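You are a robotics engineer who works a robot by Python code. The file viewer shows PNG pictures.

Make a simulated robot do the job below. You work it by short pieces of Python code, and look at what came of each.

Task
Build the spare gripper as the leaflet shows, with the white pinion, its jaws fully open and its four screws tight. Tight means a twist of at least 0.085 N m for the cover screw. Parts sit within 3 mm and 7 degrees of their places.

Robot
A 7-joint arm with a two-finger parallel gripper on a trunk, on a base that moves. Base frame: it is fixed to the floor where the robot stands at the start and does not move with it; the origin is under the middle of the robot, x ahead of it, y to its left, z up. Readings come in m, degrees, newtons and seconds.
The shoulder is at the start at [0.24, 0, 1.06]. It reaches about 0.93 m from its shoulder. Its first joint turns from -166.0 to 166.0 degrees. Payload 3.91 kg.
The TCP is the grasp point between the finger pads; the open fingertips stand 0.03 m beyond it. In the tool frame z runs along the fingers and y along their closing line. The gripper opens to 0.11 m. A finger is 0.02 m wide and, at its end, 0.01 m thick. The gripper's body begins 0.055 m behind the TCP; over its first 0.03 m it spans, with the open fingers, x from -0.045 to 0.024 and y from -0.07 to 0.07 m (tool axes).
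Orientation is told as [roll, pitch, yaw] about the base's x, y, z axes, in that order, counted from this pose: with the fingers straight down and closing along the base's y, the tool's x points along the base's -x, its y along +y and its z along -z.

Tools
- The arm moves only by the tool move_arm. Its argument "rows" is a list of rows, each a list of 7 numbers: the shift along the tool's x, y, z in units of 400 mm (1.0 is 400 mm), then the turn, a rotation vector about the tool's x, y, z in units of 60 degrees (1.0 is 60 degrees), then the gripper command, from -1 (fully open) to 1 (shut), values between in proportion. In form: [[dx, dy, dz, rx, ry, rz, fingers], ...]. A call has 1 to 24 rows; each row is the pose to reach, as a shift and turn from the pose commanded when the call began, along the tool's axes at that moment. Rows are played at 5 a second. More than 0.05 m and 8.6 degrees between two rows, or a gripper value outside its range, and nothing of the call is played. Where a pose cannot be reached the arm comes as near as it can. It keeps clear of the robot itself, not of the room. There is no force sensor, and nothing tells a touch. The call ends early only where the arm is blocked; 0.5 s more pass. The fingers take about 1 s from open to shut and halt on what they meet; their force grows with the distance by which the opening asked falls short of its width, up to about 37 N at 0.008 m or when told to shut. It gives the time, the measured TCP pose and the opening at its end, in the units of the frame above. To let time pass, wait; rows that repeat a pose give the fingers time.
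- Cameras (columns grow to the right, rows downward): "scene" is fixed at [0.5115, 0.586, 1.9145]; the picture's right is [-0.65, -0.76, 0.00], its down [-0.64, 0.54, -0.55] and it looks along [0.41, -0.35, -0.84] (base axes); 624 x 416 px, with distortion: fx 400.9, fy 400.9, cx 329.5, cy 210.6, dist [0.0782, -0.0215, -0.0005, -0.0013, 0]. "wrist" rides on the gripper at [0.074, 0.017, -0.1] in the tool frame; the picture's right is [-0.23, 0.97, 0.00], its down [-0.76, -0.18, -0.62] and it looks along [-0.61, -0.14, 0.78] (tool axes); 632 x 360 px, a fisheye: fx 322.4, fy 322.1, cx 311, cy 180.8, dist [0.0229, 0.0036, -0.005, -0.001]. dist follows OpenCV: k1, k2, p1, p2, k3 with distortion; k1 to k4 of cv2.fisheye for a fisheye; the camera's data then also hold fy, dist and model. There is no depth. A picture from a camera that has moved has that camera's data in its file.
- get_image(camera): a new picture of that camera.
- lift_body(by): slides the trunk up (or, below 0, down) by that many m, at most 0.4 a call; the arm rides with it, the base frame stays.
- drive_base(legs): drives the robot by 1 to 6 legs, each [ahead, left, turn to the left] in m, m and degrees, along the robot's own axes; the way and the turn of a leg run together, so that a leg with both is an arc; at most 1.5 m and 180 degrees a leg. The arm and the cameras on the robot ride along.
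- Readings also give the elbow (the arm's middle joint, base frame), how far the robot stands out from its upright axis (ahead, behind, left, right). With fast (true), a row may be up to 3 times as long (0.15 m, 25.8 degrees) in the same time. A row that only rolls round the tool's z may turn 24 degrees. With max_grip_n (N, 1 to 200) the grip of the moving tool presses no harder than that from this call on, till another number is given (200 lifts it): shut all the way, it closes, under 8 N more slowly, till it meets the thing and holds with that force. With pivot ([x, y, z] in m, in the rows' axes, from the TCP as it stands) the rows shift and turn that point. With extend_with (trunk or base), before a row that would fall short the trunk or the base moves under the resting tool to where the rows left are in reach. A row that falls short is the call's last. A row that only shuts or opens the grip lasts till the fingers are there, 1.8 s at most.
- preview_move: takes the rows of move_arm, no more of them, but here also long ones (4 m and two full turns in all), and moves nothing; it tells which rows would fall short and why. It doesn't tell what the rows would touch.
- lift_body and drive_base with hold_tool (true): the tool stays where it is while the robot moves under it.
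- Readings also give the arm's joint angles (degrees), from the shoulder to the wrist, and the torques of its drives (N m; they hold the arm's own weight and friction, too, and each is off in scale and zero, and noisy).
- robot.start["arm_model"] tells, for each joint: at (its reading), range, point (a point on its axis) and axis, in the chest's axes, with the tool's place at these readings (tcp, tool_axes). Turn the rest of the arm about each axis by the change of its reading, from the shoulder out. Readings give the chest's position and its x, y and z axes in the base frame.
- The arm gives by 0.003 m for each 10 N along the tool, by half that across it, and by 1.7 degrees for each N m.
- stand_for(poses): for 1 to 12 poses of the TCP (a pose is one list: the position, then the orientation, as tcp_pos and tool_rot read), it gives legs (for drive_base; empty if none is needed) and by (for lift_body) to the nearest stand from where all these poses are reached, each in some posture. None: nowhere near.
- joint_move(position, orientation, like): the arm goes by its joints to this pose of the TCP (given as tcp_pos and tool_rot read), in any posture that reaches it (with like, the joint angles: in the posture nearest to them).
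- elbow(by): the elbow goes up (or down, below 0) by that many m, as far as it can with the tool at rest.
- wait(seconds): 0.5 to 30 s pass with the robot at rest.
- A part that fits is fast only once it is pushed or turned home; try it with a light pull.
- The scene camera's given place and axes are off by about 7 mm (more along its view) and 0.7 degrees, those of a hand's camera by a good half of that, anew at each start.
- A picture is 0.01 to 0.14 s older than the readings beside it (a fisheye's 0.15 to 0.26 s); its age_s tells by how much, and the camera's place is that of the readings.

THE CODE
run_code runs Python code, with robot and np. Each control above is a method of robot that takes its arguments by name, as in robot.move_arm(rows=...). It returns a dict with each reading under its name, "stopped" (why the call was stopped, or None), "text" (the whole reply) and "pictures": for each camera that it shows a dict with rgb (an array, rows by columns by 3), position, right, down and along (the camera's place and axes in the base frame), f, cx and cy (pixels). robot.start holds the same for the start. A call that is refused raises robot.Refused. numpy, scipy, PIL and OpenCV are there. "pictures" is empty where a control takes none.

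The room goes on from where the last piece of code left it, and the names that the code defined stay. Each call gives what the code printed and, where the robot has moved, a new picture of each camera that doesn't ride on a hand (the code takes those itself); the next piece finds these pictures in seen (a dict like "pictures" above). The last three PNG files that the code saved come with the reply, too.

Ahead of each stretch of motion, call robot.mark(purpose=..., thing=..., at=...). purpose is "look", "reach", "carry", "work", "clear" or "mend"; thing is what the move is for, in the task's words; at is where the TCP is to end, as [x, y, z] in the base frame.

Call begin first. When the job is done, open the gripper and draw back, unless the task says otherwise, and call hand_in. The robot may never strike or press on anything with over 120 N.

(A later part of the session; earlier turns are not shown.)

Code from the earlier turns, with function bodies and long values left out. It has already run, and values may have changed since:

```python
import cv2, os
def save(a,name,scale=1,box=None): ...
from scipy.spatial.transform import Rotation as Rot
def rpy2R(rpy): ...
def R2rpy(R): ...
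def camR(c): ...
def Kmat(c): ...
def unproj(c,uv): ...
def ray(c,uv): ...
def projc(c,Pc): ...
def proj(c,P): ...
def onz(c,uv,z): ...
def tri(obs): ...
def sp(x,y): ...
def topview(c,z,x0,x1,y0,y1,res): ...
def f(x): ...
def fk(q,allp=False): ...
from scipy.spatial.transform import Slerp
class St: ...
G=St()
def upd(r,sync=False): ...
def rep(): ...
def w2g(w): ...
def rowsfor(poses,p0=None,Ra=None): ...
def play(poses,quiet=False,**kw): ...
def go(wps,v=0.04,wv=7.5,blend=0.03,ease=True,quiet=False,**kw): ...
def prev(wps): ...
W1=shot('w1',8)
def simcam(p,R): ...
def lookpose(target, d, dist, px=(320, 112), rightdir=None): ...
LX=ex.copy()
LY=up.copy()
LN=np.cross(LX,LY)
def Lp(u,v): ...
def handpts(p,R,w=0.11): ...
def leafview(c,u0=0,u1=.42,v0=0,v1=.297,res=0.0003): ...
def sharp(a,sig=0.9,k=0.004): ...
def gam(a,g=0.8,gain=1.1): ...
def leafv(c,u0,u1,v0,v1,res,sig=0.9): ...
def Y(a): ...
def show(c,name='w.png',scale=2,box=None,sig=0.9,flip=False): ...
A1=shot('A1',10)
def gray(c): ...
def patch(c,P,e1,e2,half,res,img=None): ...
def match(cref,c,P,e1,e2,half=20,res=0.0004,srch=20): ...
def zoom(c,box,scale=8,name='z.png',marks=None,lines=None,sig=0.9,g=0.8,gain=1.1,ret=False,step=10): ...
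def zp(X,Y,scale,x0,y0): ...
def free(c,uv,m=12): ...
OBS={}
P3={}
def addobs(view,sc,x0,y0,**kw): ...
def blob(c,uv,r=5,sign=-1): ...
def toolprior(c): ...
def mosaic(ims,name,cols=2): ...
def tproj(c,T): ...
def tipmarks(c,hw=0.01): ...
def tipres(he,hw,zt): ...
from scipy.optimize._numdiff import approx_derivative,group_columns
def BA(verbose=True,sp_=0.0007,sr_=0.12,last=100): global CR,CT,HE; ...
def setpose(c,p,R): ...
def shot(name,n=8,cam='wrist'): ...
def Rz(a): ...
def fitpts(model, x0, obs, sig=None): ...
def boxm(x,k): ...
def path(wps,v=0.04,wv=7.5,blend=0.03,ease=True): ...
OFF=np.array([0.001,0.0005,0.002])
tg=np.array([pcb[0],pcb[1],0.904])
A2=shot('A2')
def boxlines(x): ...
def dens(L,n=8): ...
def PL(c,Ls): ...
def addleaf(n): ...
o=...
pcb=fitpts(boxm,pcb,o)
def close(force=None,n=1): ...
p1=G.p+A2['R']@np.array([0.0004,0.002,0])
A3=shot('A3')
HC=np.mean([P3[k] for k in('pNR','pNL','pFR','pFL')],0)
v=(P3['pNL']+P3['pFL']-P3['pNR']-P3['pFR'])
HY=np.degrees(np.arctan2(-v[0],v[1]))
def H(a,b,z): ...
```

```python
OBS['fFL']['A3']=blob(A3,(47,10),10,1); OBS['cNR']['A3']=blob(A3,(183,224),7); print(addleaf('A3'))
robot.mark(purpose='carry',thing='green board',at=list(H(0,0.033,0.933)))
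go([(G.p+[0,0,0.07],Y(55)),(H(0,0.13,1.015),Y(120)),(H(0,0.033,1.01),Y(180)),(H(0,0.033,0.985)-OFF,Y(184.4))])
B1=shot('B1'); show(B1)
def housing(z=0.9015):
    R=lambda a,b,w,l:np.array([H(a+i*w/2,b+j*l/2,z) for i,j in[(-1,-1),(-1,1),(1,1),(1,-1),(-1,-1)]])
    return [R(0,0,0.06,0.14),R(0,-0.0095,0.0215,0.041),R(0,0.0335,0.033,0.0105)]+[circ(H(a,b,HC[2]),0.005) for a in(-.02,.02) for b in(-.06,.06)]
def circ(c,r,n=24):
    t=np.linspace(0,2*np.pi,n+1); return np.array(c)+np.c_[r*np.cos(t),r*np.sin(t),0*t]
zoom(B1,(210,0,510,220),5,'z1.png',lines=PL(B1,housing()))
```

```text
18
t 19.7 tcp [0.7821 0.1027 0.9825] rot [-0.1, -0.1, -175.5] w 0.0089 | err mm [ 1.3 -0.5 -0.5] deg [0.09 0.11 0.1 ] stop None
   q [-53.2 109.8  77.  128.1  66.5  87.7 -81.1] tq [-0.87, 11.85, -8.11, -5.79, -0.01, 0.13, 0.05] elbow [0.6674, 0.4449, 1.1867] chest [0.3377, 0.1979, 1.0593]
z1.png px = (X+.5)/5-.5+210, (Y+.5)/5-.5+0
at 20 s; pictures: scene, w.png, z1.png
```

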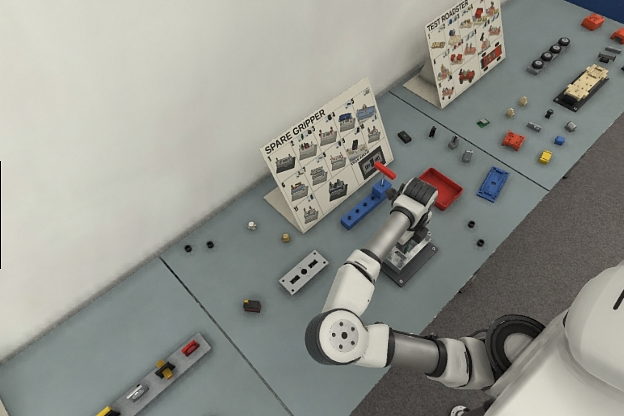

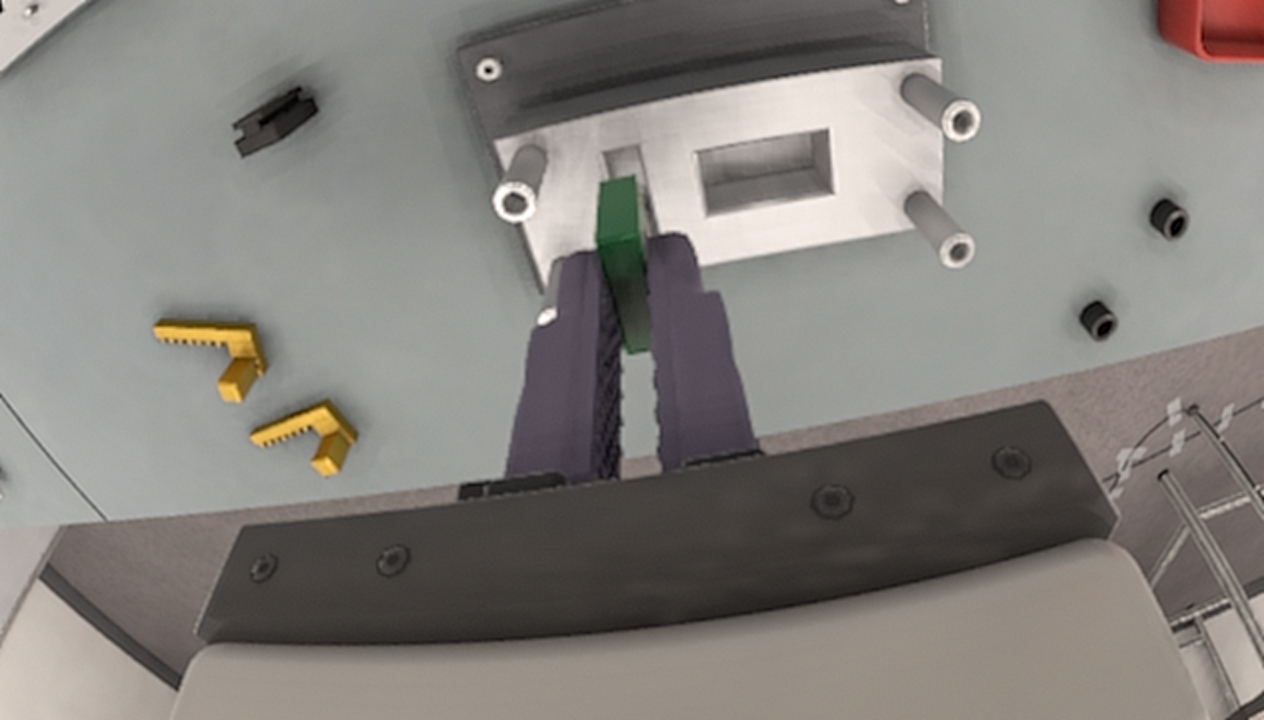

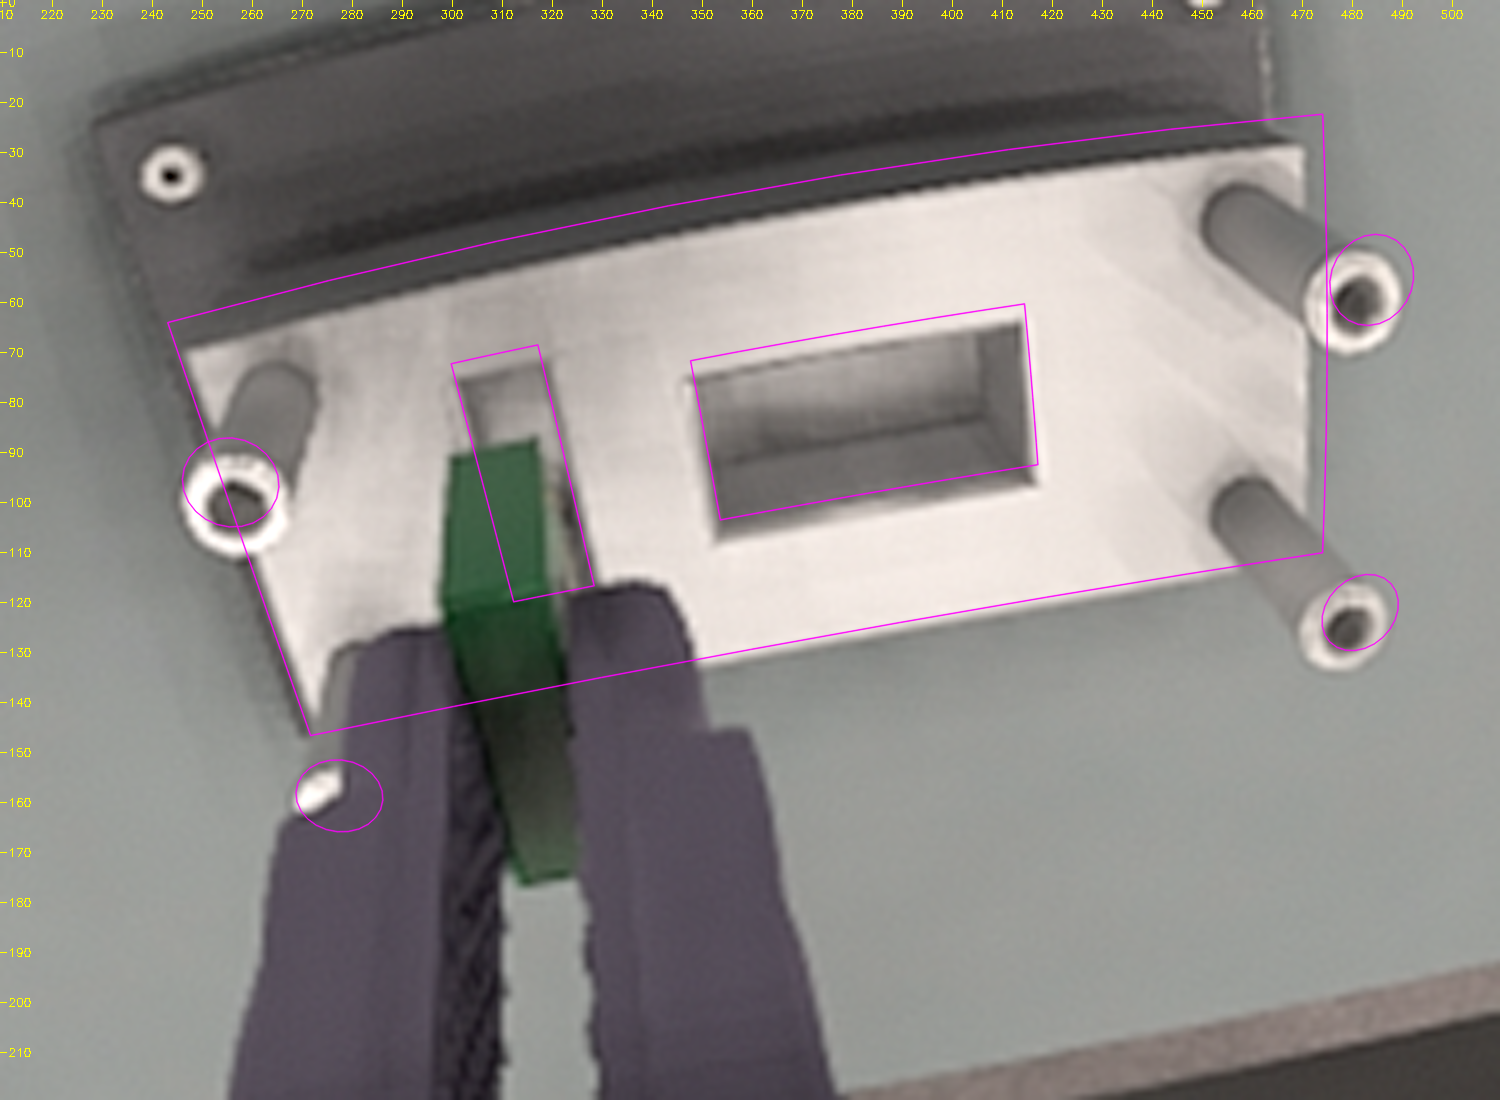

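```python
addobs('B1',5,210,0,fFL=(172,175),pFL=(236,505),pFR=(1354,302),pNR=(1344,627),kFL=(691,378),kFR=(1023,321),kNR=(1038,486),kNL=(716,543),lFL=(455,379),lFR=(548,360))
addobs('w1',9,290,0,kNR=(573,568),kNL=(841,500),kFL=(865,634),kFR=(597,697),lFL=(1046,626),lFR=(979,640))
OBS['sp1']['B1']=blob(B1,(549,160),15); OBS['sp2']['B1']=blob(B1,(584,109.5),15)
BA(last=4)
for k in ['pNR','pNL','pFR','pFL','kNR','kNL','kFL','kFR','lFL','lFR','fNR','fNL','fFR','fFL','sp1','sp2']: print(k,P3[k],[round(float(np.linalg.norm(proj(G.pics[n],P3[k])[0]-uv)),2) for n,uv in OBS[k].items()])

def fmask(c):
    if 'mask' in c: return c['mask']
    r=cv2.GaussianBlur(c['f32'],(0,0),1.0); h,w=r.shape[:2]
    m=np.zeros((h,w),np.uint8)
    if c['model']=='fisheye':
        hw=c['w']/2
        for s in(-1,1):
            for z0,z1,t,hx in[(0.0305,0.008,0.0085,0.0102),(0.0115,-0.06,0.015,0.0105)]:
                T=[[x,s*(hw+d),z] for x in(-hx,hx) for d in(-0.0002,t+(0.004 if z1<0 else 0)) for z in(z0,z1)]
                cv2.fillConvexPoly(m,cv2.convexHull(tproj(c,T).round().astype(np.int32)),1)
        cv2.fillPoly(m,[np.array([[75,360],[97,315],[118,260],[330,234],[524,197],[562,260],[612,360]])],1)
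        m=cv2.dilate(m,np.ones((5,5),np.uint8))
    m[:2]=1;m[-2:]=1;m[:,:2]=1;m[:,-2:]=1
    c['mask']=m; return m
def findedges(c,uv,nrm,srch,pol=0,minc=3.0):
    t=np.arange(-srch-1,srch+1.01,0.25)
    X=(uv[:,None,0]+t*nrm[:,None,0]).astype(np.float32); Yy=(uv[:,None,1]+t*nrm[:,None,1]).astype(np.float32)
    tg=np.c_[-nrm[:,1],nrm[:,0]]
    a=sum(cv2.remap(c['f32'],X+np.float32(k)*tg[:,None,0].astype(np.float32),Yy+np.float32(k)*tg[:,None,1].astype(np.float32),cv2.INTER_CUBIC,borderMode=cv2.BORDER_REPLICATE) for k in(-.7,0,.7))/3
    g=(a[:,6:]-a[:,:-6])/1.5; tt=t[3:-3]; mag=np.sqrt((g**2).mean(2))
    pol=np.broadcast_to(pol,(len(uv),))
    mag=np.where((pol[:,None]!=0)&(g.mean(2)*pol[:,None]<0),0,mag)
    j=(mag*np.exp(-0.5*(tt/(srch*1.0))**2)).argmax(1); i=np.arange(len(uv))
    for _ in range(6):
        j=np.clip(j,1,len(tt)-2); j=j+(mag[i,j+1]>mag[i,j]).astype(int)-(mag[i,j-1]>mag[i,j]).astype(int)
    ok=(j>0)&(j<len(tt)-1); j=np.clip(j,1,len(tt)-2)
    d=0.5*(mag[i,j-1]-mag[i,j+1])/np.minimum(mag[i,j-1]-2*mag[i,j]+mag[i,j+1],-1e-6)
    return tt[j]+np.clip(d,-1,1)*0.25,ok&(mag[i,j]>minc),mag[i,j]
def edgefit(fn,x0,sig,srch=(4,2.5,1.5,1.5),verbose=True,usemask=True):
    # fn(x) -> list of (cam, uv polyline)
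    x0=np.array(x0,float); x=x0.copy(); sig=np.array(sig,float)
    for s in srch:
        D=[]
        for c,uv in fn(x):
            tg=np.gradient(uv,axis=0); tg/=np.linalg.norm(tg,axis=1)[:,None]+1e-12; n=np.c_[tg[:,1],-tg[:,0]]
            d,ok,mag=findedges(c,uv,n,s); h,w=c['rgb'].shape[:2]
            ui=uv.round().astype(int); ins=(ui[:,0]>1)&(ui[:,0]<w-2)&(ui[:,1]>1)&(ui[:,1]<h-2); ok&=ins
            if usemask: ok[ins]&=fmask(c)[ui[ins,1],ui[ins,0]]==0
            D.append((uv+n*d[:,None],n,ok,np.clip(mag/10,0.3,1)))
        def f(z):
            return np.concatenate([(((uv-e)*n).sum(1)*wt)[ok] for (c,uv),(e,n,ok,wt) in zip(fn(x0+z*sig),D)])/0.4
        z=(x-x0)/sig
        for it in range(4):
            r0=f(z); J=approx_derivative(f,z,method='2-point',abs_step=1e-4).reshape(len(r0),-1); w=1/(1+(r0/(s*0.8))**2)
            Hh=J.T@(J*w[:,None])+np.eye(len(z)); z=z-np.linalg.solve(Hh,J.T@(w*r0)+z)
        x=x0+z*sig
    r0=f(z); G.sd=np.sqrt(np.diag(np.linalg.inv(Hh)))*sig; G.edges=[(c,e[ok]) for (c,_),(e,n,ok,wt) in zip(fn(x),D)]
    if verbose: print('edgefit n=%d med %.2f px\n  x'%(len(r0),np.median(np.abs(r0))*0.4),x,'\n sd',G.sd)
    return x
def seg(a,b,n=None,trim=0.08):
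    a=np.array(a,float);b=np.array(b,float); n=n or max(3,int(np.linalg.norm(b-a)/0.002))
    return a+(b-a)*np.linspace(trim,1-trim,n)[:,None]
def arc(c,r,a0=0,a1=360,n=None):
    n=n or max(5,int(abs(a1-a0)/18)); t=np.radians(np.linspace(a0,a1,n)); return np.array(c)+np.c_[r*np.cos(t),r*np.sin(t),0*t]
def rect(cx,cy,z,w,l,n=None):
    p=[(cx+i*w/2,cy+j*l/2,z) for i,j in[(-1,-1),(-1,1),(1,1),(1,-1),(-1,-1)]]
    return [seg(p[i],p[i+1],n) for i in range(4)]   # near, left, far, right
def camwith(c,d):
    # the picture with its tool pose changed by d (shift, turn about the TCP)
    o=dict(c); fmask(c); o['mask']=c['mask']; setpose(o,c['p']+d[:3],Rot.from_rotvec(d[3:6]).as_matrix()@c['R']); return o
HC=np.mean([P3[k] for k in('pNR','pNL','pFR','pFL')],0); v=(P3['pNL']+P3['pFL']-P3['pNR']-P3['pFR']); HY=np.degrees(np.arctan2(-v[0],v[1])); print(HC,HY)
def hmodel(x):
    cx,cy,zt,yaw,W,L,ky,kw,kl,sy,sw,sl,px,py,ph,pr=x
    Ls=rect(0,0,0,W,L,16)+rect(0,ky,0,kw,kl,10)+rect(0,sy,0,sw,sl,8)+[arc((a*px,b*py,ph),pr) for a in(-1,1) for b in(-1,1)]
    return [np.array([cx,cy,zt])+l@Rz(yaw).T for l in Ls]
def fn(x):
    Ls=hmodel(x); return [(W1,proj(W1,l)) for i,l in enumerate(Ls)]+[(B1,proj(B1,l)) for i,l in enumerate(Ls) if i not in(8,9,11,13)]
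hx=edgefit(fn,[HC[0],HC[1],HC[2]-0.032,HY,0.058,0.138,-0.0095,0.0215,0.041,0.0335,0.033,0.011,0.02,0.06,0.032,0.005],[.002,.002,.002,1]+[.002]*12)
zoom(B1,(210,0,510,220),5,'z1.png',lines=[proj(B1,l) for l in hmodel(hx)])
zoom(W1,(290,0,450,115),9,'z2.png',lines=[proj(W1,l) for l in hmodel(hx)])
```

```text
HE mm [ 3.1469 -2.0341 -4.1713] deg [-0.0635  0.5509  0.0047] sd [0.3487 0.2642 0.4538] [0.0717 0.1017 0.0755]
S0 n=23 rms 0.08 [ 0.7645  2.79   -8.0441] [-0.2575 -0.4473  0.1886]
A2 n=24 rms 0.07 -tcp [1.6 0.8 0. ] -cam [0.9 0.5 1.2] -cmd [ 1.8 -1.2  1.9] rot-cmd [-0.08  0.06 -0.31]
A3 n=20 rms 0.08 -tcp [-0.1  1.4  0.3] -cam [-0.9 -1.4  0.5] -cmd [ 2.1 -1.6  0.7] rot-cmd [-0.11  0.05 -0.16]
B1 n=12 rms 0.12 -tcp [2.  1.3 0.4] -cam [ 3.9 -0.8  1. ] -cmd [ 3.3  0.7 -0.1] rot-cmd [0.04 0.03 0.1 ]
pNR [0.7689 0.0099 0.9323] [0.05, 0.03, 0.03]
pNL [0.7593 0.1294 0.9342] [0.04, 0.09]
pFR [0.8089 0.013  0.9324] [0.26, 0.23, 0.15]
pFL [0.7997 0.1327 0.933 ] [0.05, 0.08, 0.02]
kNR [0.7754 0.0396 0.9011] [0.23, 1.1]
kNL [0.7723 0.0816 0.9011] [0.05, 0.1]
kFL [0.7942 0.0825 0.8996] [0.02, 0.04]
kFR [0.7971 0.0408 0.8987] [0.14, 0.34]
lFL [0.7979 0.1108 0.8989] [0.13, 0.35]
lFR [0.7986 0.0995 0.8988] [0.1, 0.25]
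fNR [ 0.746  -0.0064  0.857 ] [0.01, 0.02]
fNL [0.7343 0.142  0.8584] [0.28, 0.09, 0.4]
fFR [ 0.8339 -0.0001  0.8594] [0.1, 0.2]
fFL [0.8222 0.1485 0.8591] [0.1, 0.31, 0.22, 0.1, 0.18]
sp1 [ 0.6713 -0.1288  0.8519] [0.15, 0.17, 0.12, 0.09]
sp2 [ 0.7299 -0.1602  0.8513] [0.07, 0.09, 0.2, 0.15]
[0.7842 0.0712 0.933 ] 4.503140139788033
edgefit n=375 med 0.32 px
  x [ 0.7842  0.0712  0.9     4.4755  0.0583  0.1386 -0.0099  0.0226  0.0416  0.0333  0.0342  0.0114  0.02    0.06    0.0329  0.0029] 
 sd [0.     0.     0.0001 0.0428 0.0001 0.0001 0.0001 0.0001 0.0001 0.0002 0.0002 0.0003 0.0001 0.0001 0.0001 0.    ]
z1.png px = (X+.5)/5-.5+210, (Y+.5)/5-.5+0
z2.png px = (X+.5)/9-.5+290, (Y+.5)/9-.5+0
at 20 s; pictures: z1.png, z2.png
```

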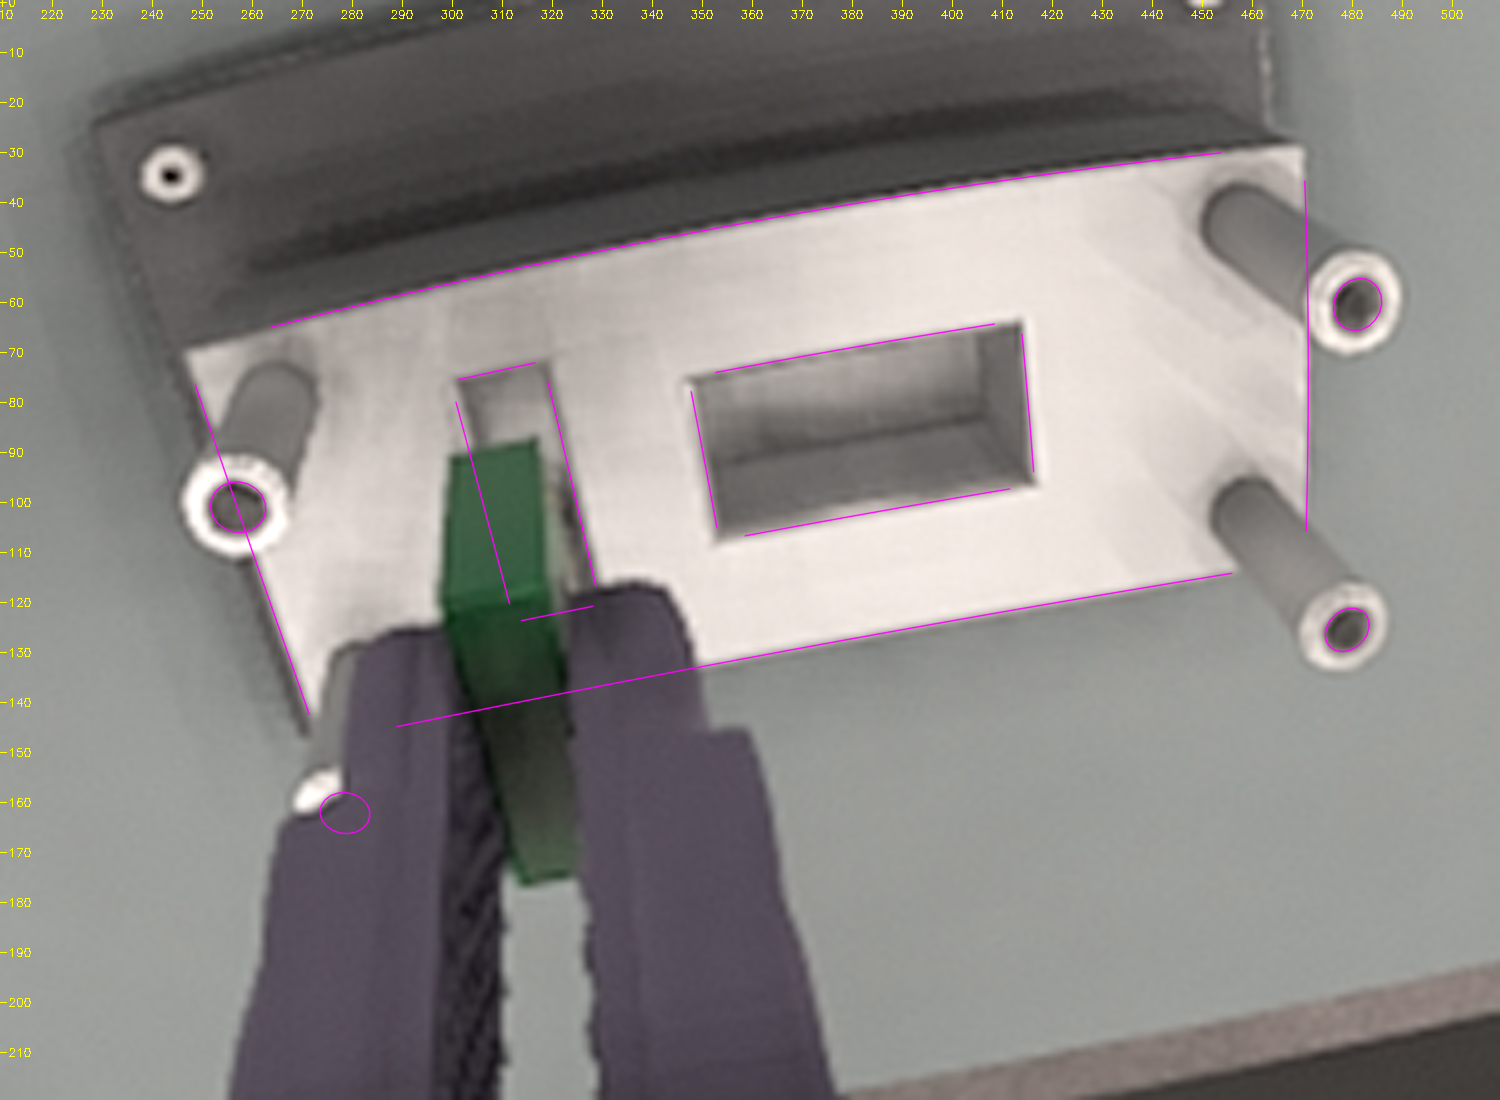

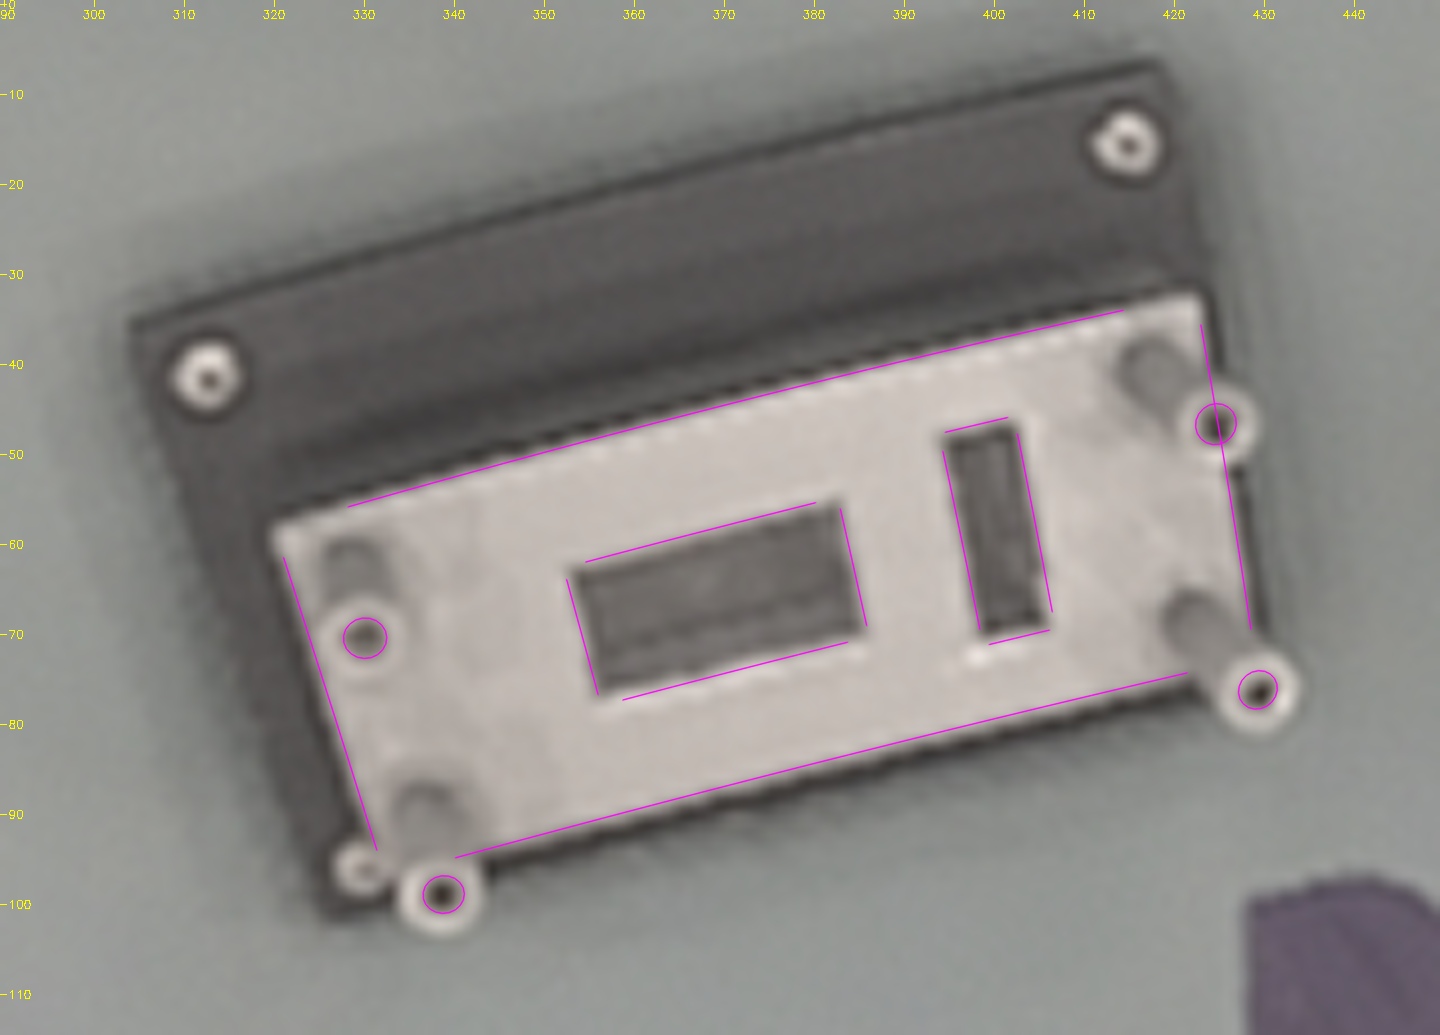

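```python
HC=np.array([hx[0],hx[1],hx[2]]); HY=hx[3]; ZH=hx[2]; ZP=hx[2]+hx[14]
for z in (0.88,0.875,0.87): print('floor corner',z,Rz(-HY)@(onz(B1,zp(985,415,5,210,0),z)-HC))
o=[(A3,k,zp(*u,8,250,70)) for k,u in [((-1,-1,0),(397,171)),((-1,1,0),(543,136)),((1,-1,1),(511,862)),((-1,-1,1),(378,412)),((-1,1,1),(558,375))]]
pg=fitpts(boxm,pcb,o,[.003,.003,.0005,2,.0002,.0002,.0005])
hold=A3['R'].T@(pg[:3]-A3['p']); print('bottom centre in tool',hold,'yaw rel',pg[3]-R2rpy(A3['R'])[2])
def locate(c,curves,sig=(.002,.002,.002,.0015,.0015,.0015),srch=(5,3,2,1.5),verbose=True):
    d=edgefit(lambda d:[(c,proj(o,l)) for o in [camwith(c,d)] for l in curves],np.zeros(6),sig,srch,verbose)
    setpose(c,c['p']+d[:3],Rot.from_rotvec(d[3:]).as_matrix()@c['R'])
    print('tool at',c['p'],R2rpy(c['R']),'-cmd',np.round((c['p']-c['cp'])*1e3,1),np.round(Rot.from_matrix(c['R']@c['cR'].T).as_rotvec(degrees=True),2),'-tcp',np.round((c['p']-c['tp'])*1e3,1))
def inH(P): return Rz(-HY)@(np.asarray(P)-HC)
print('pcb bottom in housing frame',inH(B1['p']+B1['R']@hold))
def aim(c,held,target,Rt=None):
    # command that brings the held point (tool frame) to target, from what picture c measured
    Rt=c['R'] if Rt is None else Rt
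    dR=Rt@c['R'].T
    return c['cp']+(np.array(target)-Rt@held-c['p']),dR@c['cR']
p1,R1=aim(B1,hold,H(0,0.0333,ZH+0.004),Y(180+HY)); print(p1,R2rpy(R1))
go([(p1,R1)],v=0.015)
B2=shot('B2'); HM=hmodel(hx)
locate(B2,[l for i,l in enumerate(HM) if i not in(8,9,10,11,13)])
print('pcb bottom in housing frame',inH(B2['p']+B2['R']@hold))
zoom(B2,(210,0,530,220),5,'z1.png',lines=[proj(B2,l) for l in HM])
```

```text
floor corner 0.88 [-0.0092 -0.0296 -0.02  ]
floor corner 0.875 [-0.0113 -0.0307 -0.025 ]
floor corner 0.87 [-0.0135 -0.0318 -0.03  ]
fit [ 0.813   0.3083  0.8475 45.8956  0.0312  0.0098  0.0352] 
 sd [0.0002 0.0002 0.0005 0.3867 0.0002 0.0001 0.0003] 
 res px [ 0.3 -0.2  0.2  0.2 -0.  -0.2  0.   0.2 -0.4  0. ]
bottom centre in tool [ 0.0001 -0.0002  0.0552] yaw rel 0.354265635952423
pcb bottom in housing frame [0.0026 0.0329 0.0276]
[0.7782 0.1034 0.9594] [   0.0411    0.0265 -175.6248]
t 20.9 tcp [0.7788 0.1032 0.9584] rot [0.0, 0.1, -175.6] w 0.0089 | err mm [ 0.6 -0.2 -1. ] deg [ 0.05 -0.07  0.02] stop None
   q [-52.9 108.   79.7 130.   69.7  86.2 -82.3] tq [-1.12, 11.92, -7.72, -5.37, -0.05, 0.16, 0.04] elbow [0.674, 0.4469, 1.176] chest [0.3377, 0.1979, 1.0589]
edgefit n=74 med 0.25 px
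  x [ 0.0005 -0.0001 -0.0004 -0.0009 -0.      0.001 ] 
 sd [0.0001 0.0001 0.0001 0.0012 0.0014 0.0009]
tool at [0.7785 0.1036 0.9583] [   0.0401    0.032  -175.5628] -cmd [ 0.3  0.1 -1.2] [ 0.   -0.01  0.06] -tcp [-0.3  0.4 -0.1]
pcb bottom in housing frame [-0.003   0.0329  0.003 ]
z1.png px = (X+.5)/5-.5+210, (Y+.5)/5-.5+0
at 21 s; pictures: scene, z1.png
```

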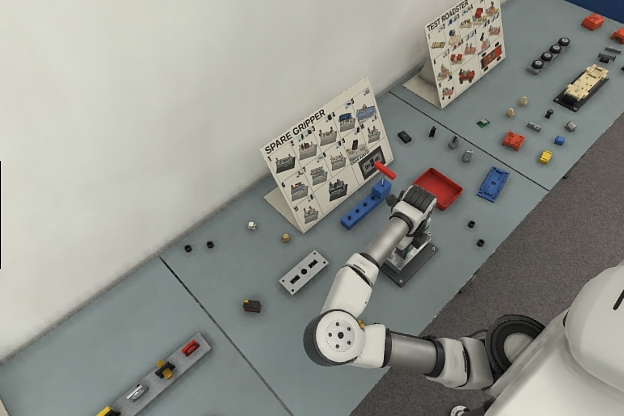

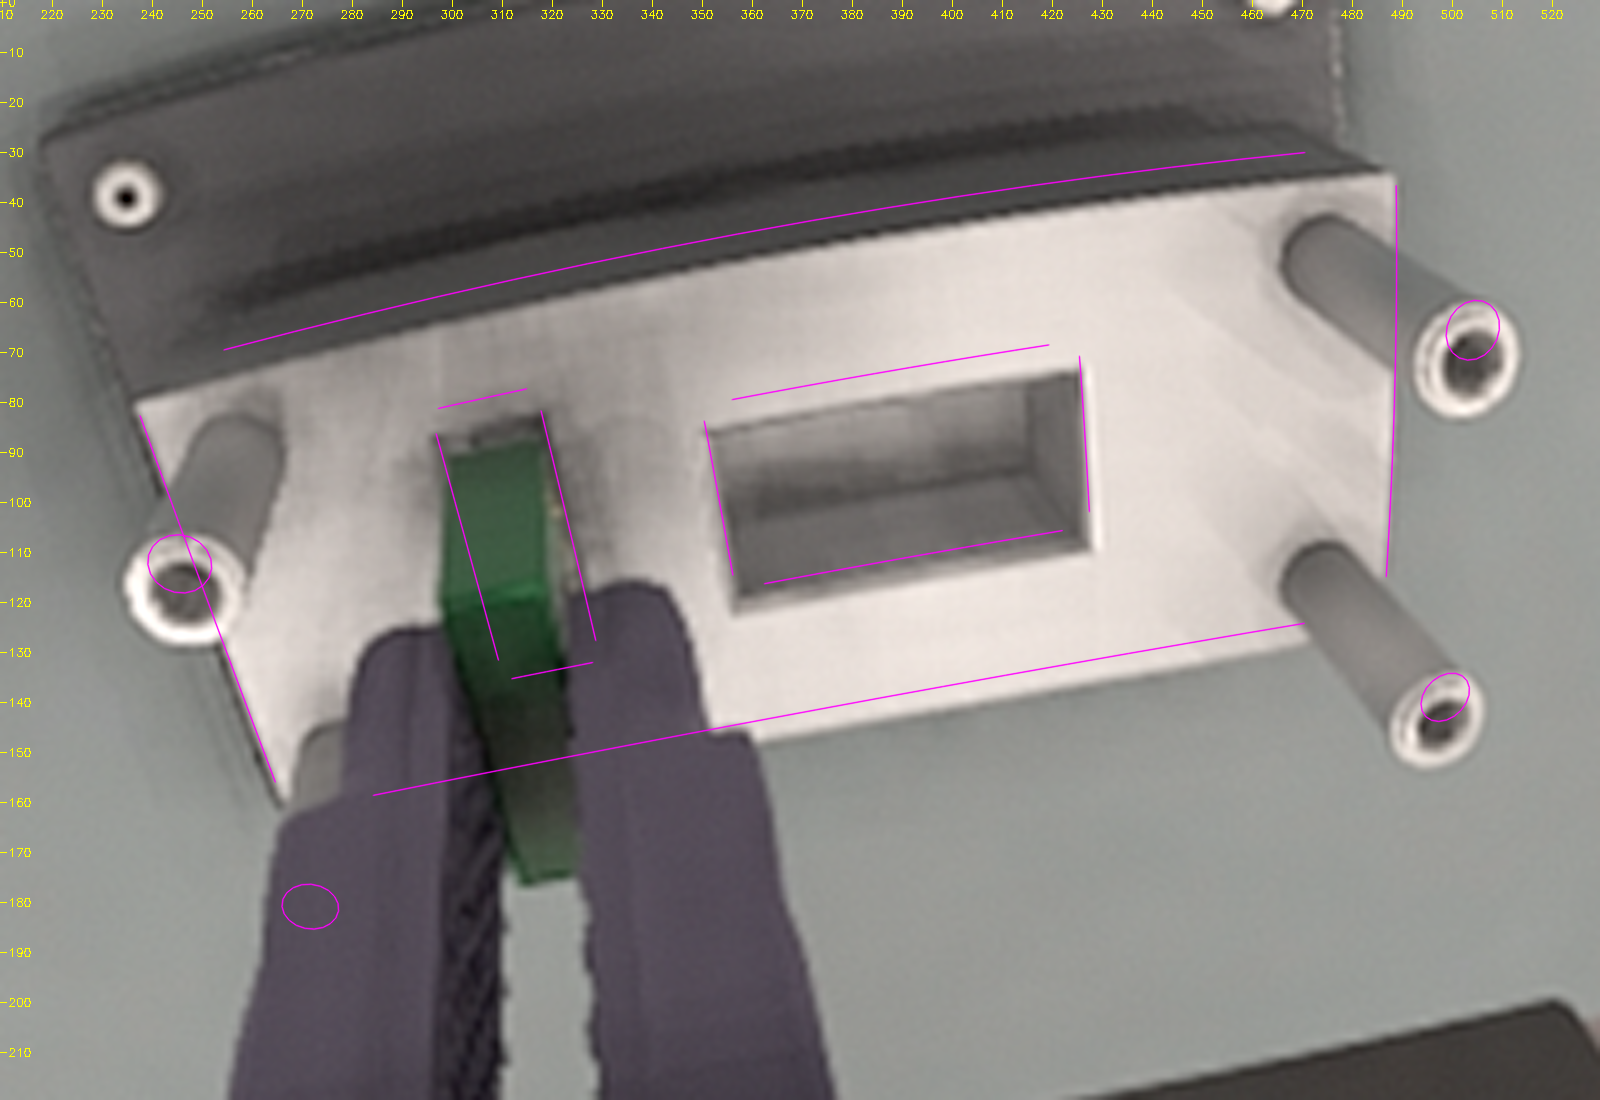

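```python
def like(c,ref):
    setpose(c,c['cp']+ref['p']-ref['cp'],ref['R']@ref['cR'].T@c['cR'])
like(B2,B1)
locate(B2,[l for i,l in enumerate(HM) if i not in(8,9,10,11,13)])
print('pcb bottom in housing frame',inH(B2['p']+B2['R']@hold))
zoom(B2,(210,0,530,220),5,'z1.png',lines=[proj(B2,l) for l in HM])
```

```text
edgefit n=144 med 0.25 px
  x [ 0.0001 -0.0005 -0.0011 -0.0001  0.0002 -0.0001] 
 sd [0.0001 0.0001 0.0001 0.0012 0.0011 0.0008]
tool at [0.7815 0.1037 0.9581] [   0.003    -0.0103 -175.5299] -cmd [ 3.4  0.3 -1.3] [0.04 0.04 0.09] -tcp [ 2.7  0.5 -0.3]
pcb bottom in housing frame [0.     0.0328 0.0029]
z1.png px = (X+.5)/5-.5+210, (Y+.5)/5-.5+0
at 21 s; pictures: z1.png
```

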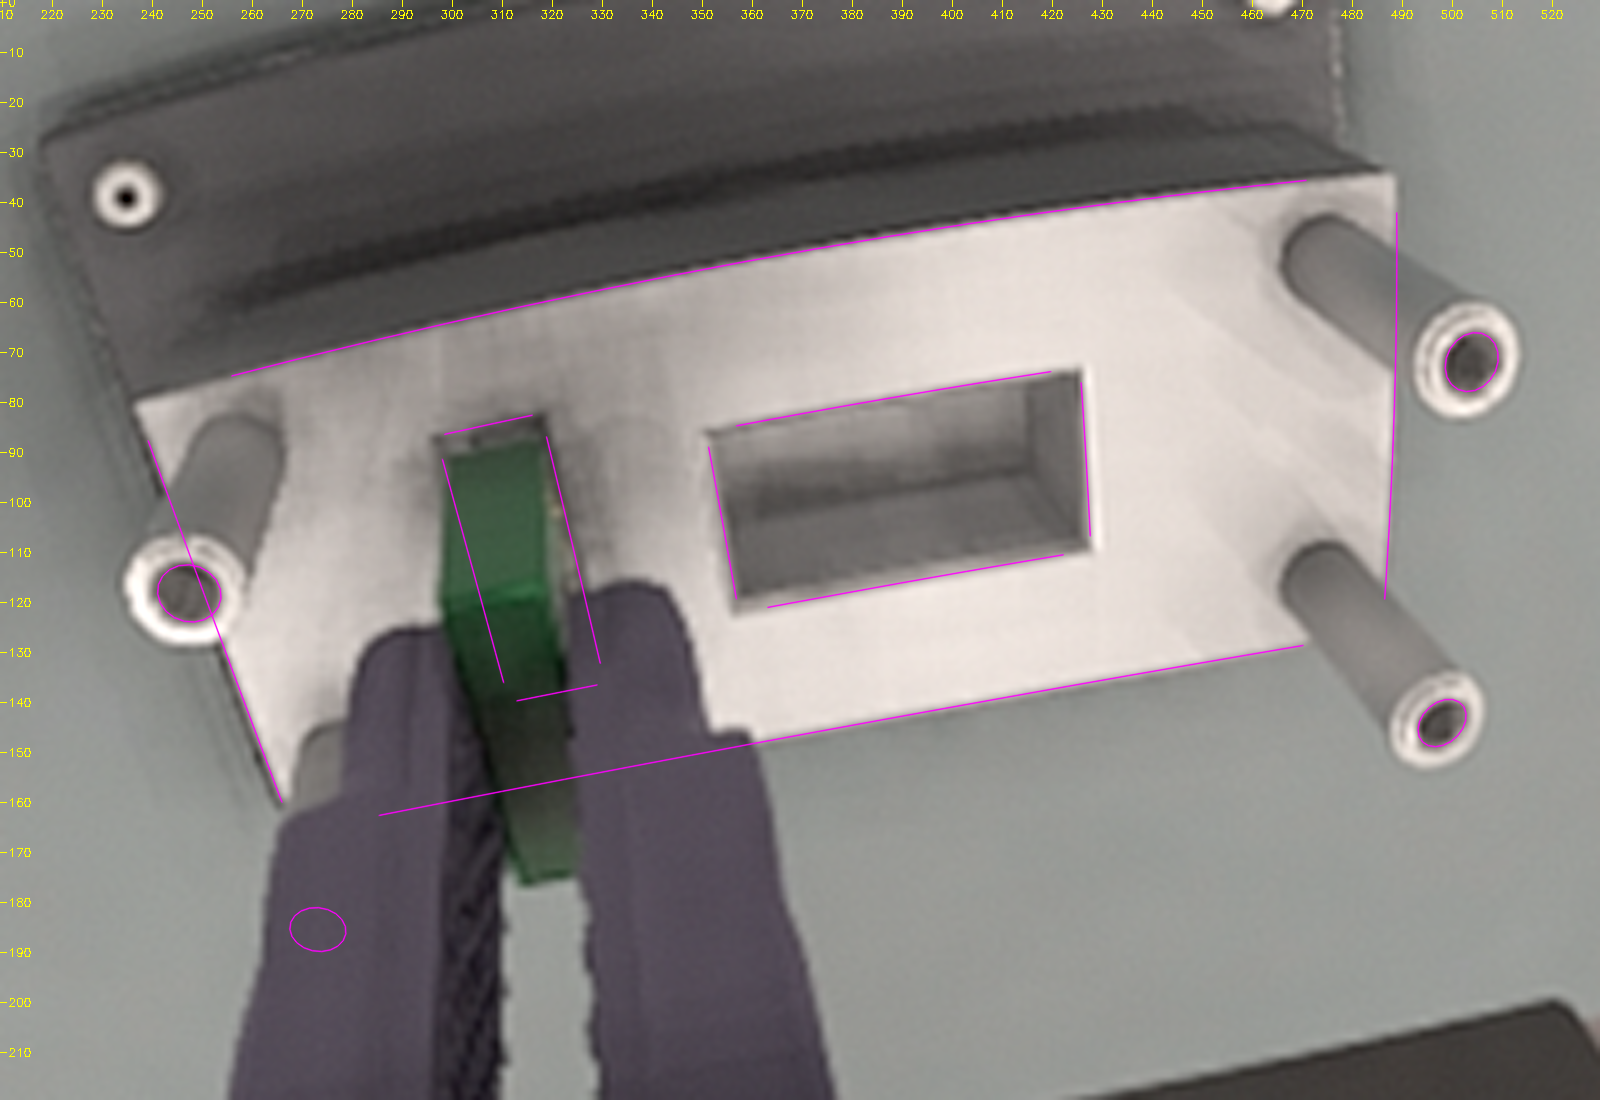

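```python
p1,R1=aim(B2,hold,H(0,0.0333,ZH-0.009),Y(180+HY))
go([(p1,R1)],v=0.005)
B3=shot('B3'); like(B3,B2); HMo=[l for i,l in enumerate(HM) if i not in(8,9,10,11,13)]
locate(B3,HMo)
print('pcb bottom in housing frame',inH(B3['p']+B3['R']@hold))
zoom(B3,(210,0,530,220),5,'z1.png',lines=[proj(B3,l) for l in HM])
```

```text
t 22.1 tcp [0.779  0.1026 0.9488] rot [0.0, 0.1, -175.6] w 0.0089 | err mm [ 0.9 -1.3  1.3] deg [ 0.04 -0.06  0.02] stop None
   q [-52.7 107.5  81.2 130.5  71.   85.4 -82.7] tq [-0.63, 12.1, -7.84, -5.19, -0.14, -0.02, -0.02] elbow [0.6721, 0.4481, 1.1752] chest [0.3377, 0.198, 1.0589]
edgefit n=140 med 0.27 px
  x [-0.0001 -0.0003  0.0015  0.0006  0.     -0.    ] 
 sd [0.0001 0.0001 0.0001 0.0012 0.0011 0.0008]
tool at [0.7813 0.1039 0.9478] [  -0.0322    0.0012 -175.526 ] -cmd [ 3.2 -0.1  0.3] [0.07 0.04 0.09] -tcp [ 2.3  1.3 -1. ]
pcb bottom in housing frame [-0.0002  0.033  -0.0075]
z1.png px = (X+.5)/5-.5+210, (Y+.5)/5-.5+0
at 22 s; pictures: scene, z1.png
```

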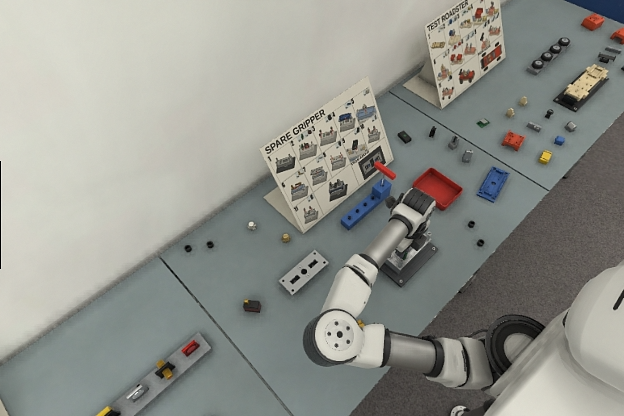

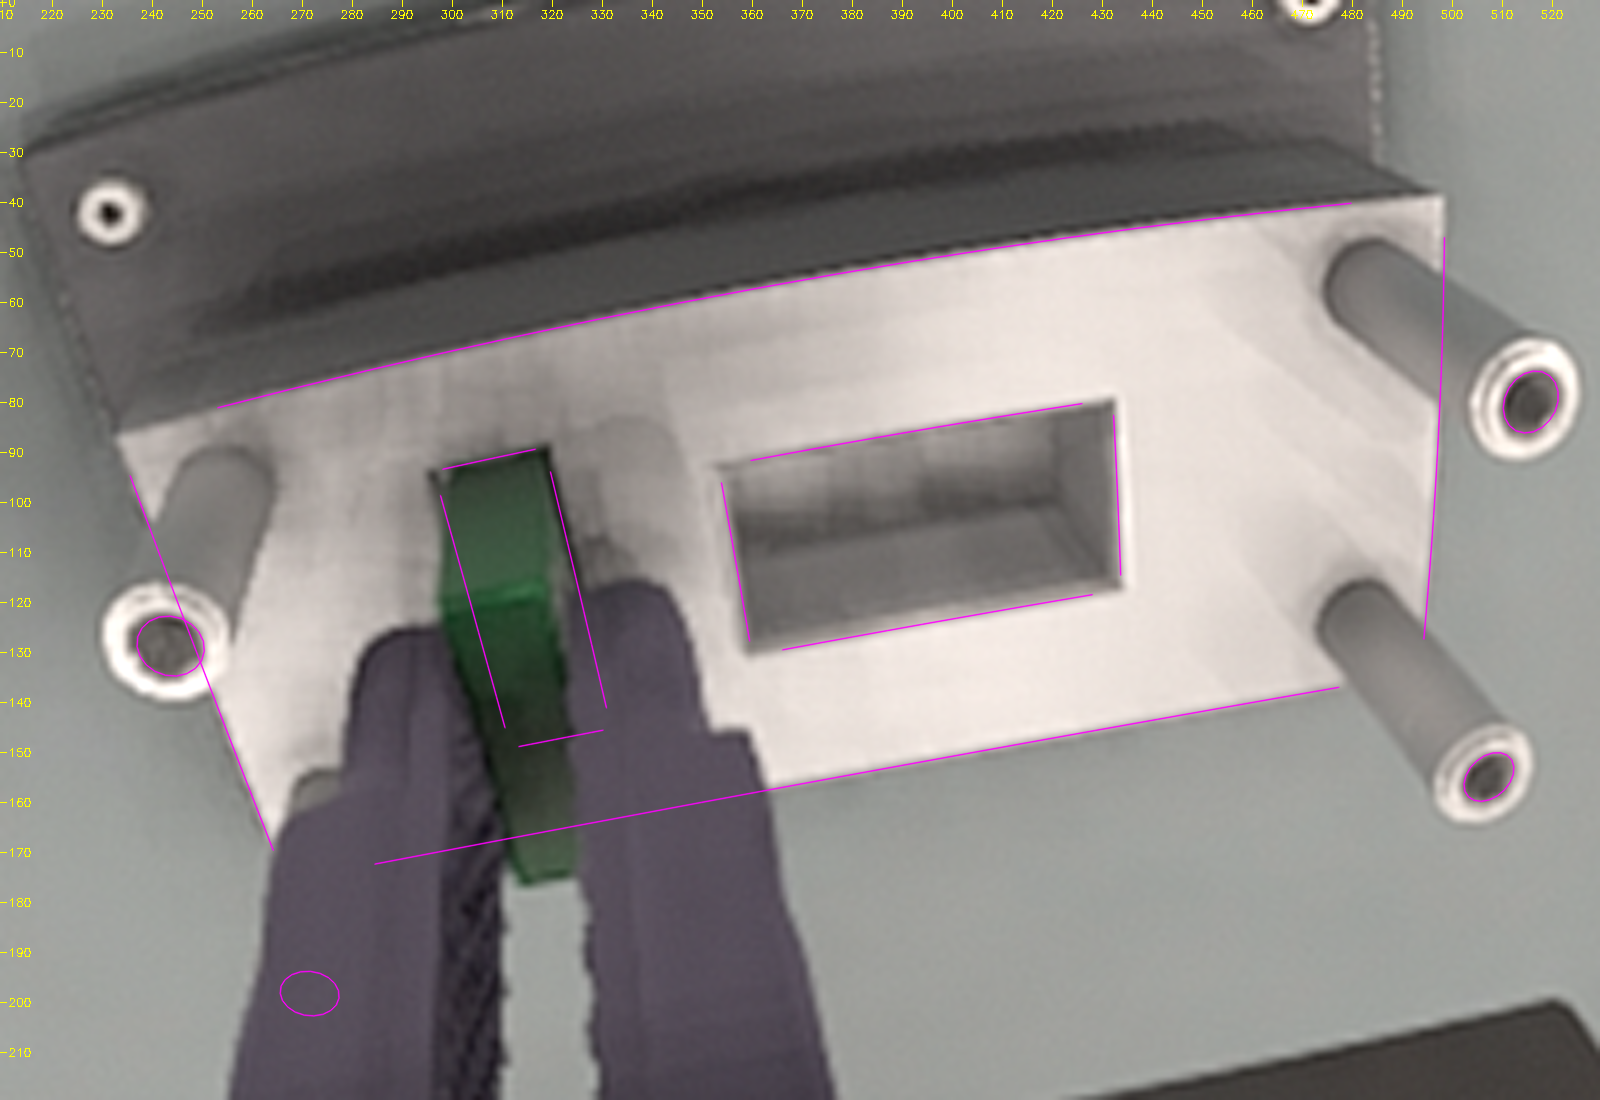

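```python
def jac(q):
    P,R=fk(q); J=np.zeros((6,7))
    for i in range(7):
        d=np.array(q,float); d[i]+=0.01; P2,R2=fk(d)
        J[:3,i]=(P2-P)/np.radians(0.01); J[3:,i]=Rot.from_matrix(R2@R.T).as_rotvec()/np.radians(0.01)
    return J
def tare(): G.t0=np.array(G.r['joint torques'])
def force():
    dt=np.array(G.r['joint torques'])-G.t0; J=jac(G.q); w=np.array([1,1,1,1,3,3,3.])
    F=np.linalg.lstsq(J[:3].T*w[:,None],dt*w,rcond=None)[0]; print('   push N',np.round(F,1),'dtq',np.round(dt,2)); return F
tare()
p1,R1=aim(B3,hold,H(0,0.0333,ZH-0.0245),Y(180+HY))
go([(p1,R1)],v=0.006); force()
B4=shot('B4'); like(B4,B3); locate(B4,HMo)
print('pcb bottom in housing frame',inH(B4['p']+B4['R']@hold))
zoom(B4,(210,0,530,220),5,'z1.png',lines=[proj(B4,l) for l in HM])
```

```text
t 23.4 tcp [0.7787 0.1037 0.934 ] rot [0.1, 0.1, -175.6] w 0.0089 | err mm [ 0.5 -0.5  3.5] deg [-0.02 -0.07  0.02] stop None
   q [-52.6 106.6  83.3 131.1  73.1  84.  -82.9] tq [-1.84, 11.3, -5.79, -4.8, 0.53, 0.26, 0.0] elbow [0.6753, 0.4484, 1.1671] chest [0.3385, 0.1968, 1.0585]
   push N [ 2.4  2.  -7. ] dtq [-1.21 -0.8   2.05  0.39  0.67  0.28  0.02]
edgefit n=134 med 0.37 px
  x [-0.0006  0.      0.0016 -0.0003 -0.0014 -0.    ] 
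 sd [0.0001 0.0001 0.0001 0.0012 0.001  0.0008]
tool at [0.7809 0.1042 0.9324] [   0.0229    0.0788 -175.5253] -cmd [ 2.7 -0.   1.9] [ 0.05 -0.04  0.09] -tcp [ 2.2  0.5 -1.6]
pcb bottom in housing frame [-0.0005  0.0333 -0.0229]
z1.png px = (X+.5)/5-.5+210, (Y+.5)/5-.5+0
at 23 s; pictures: scene, z1.png
```

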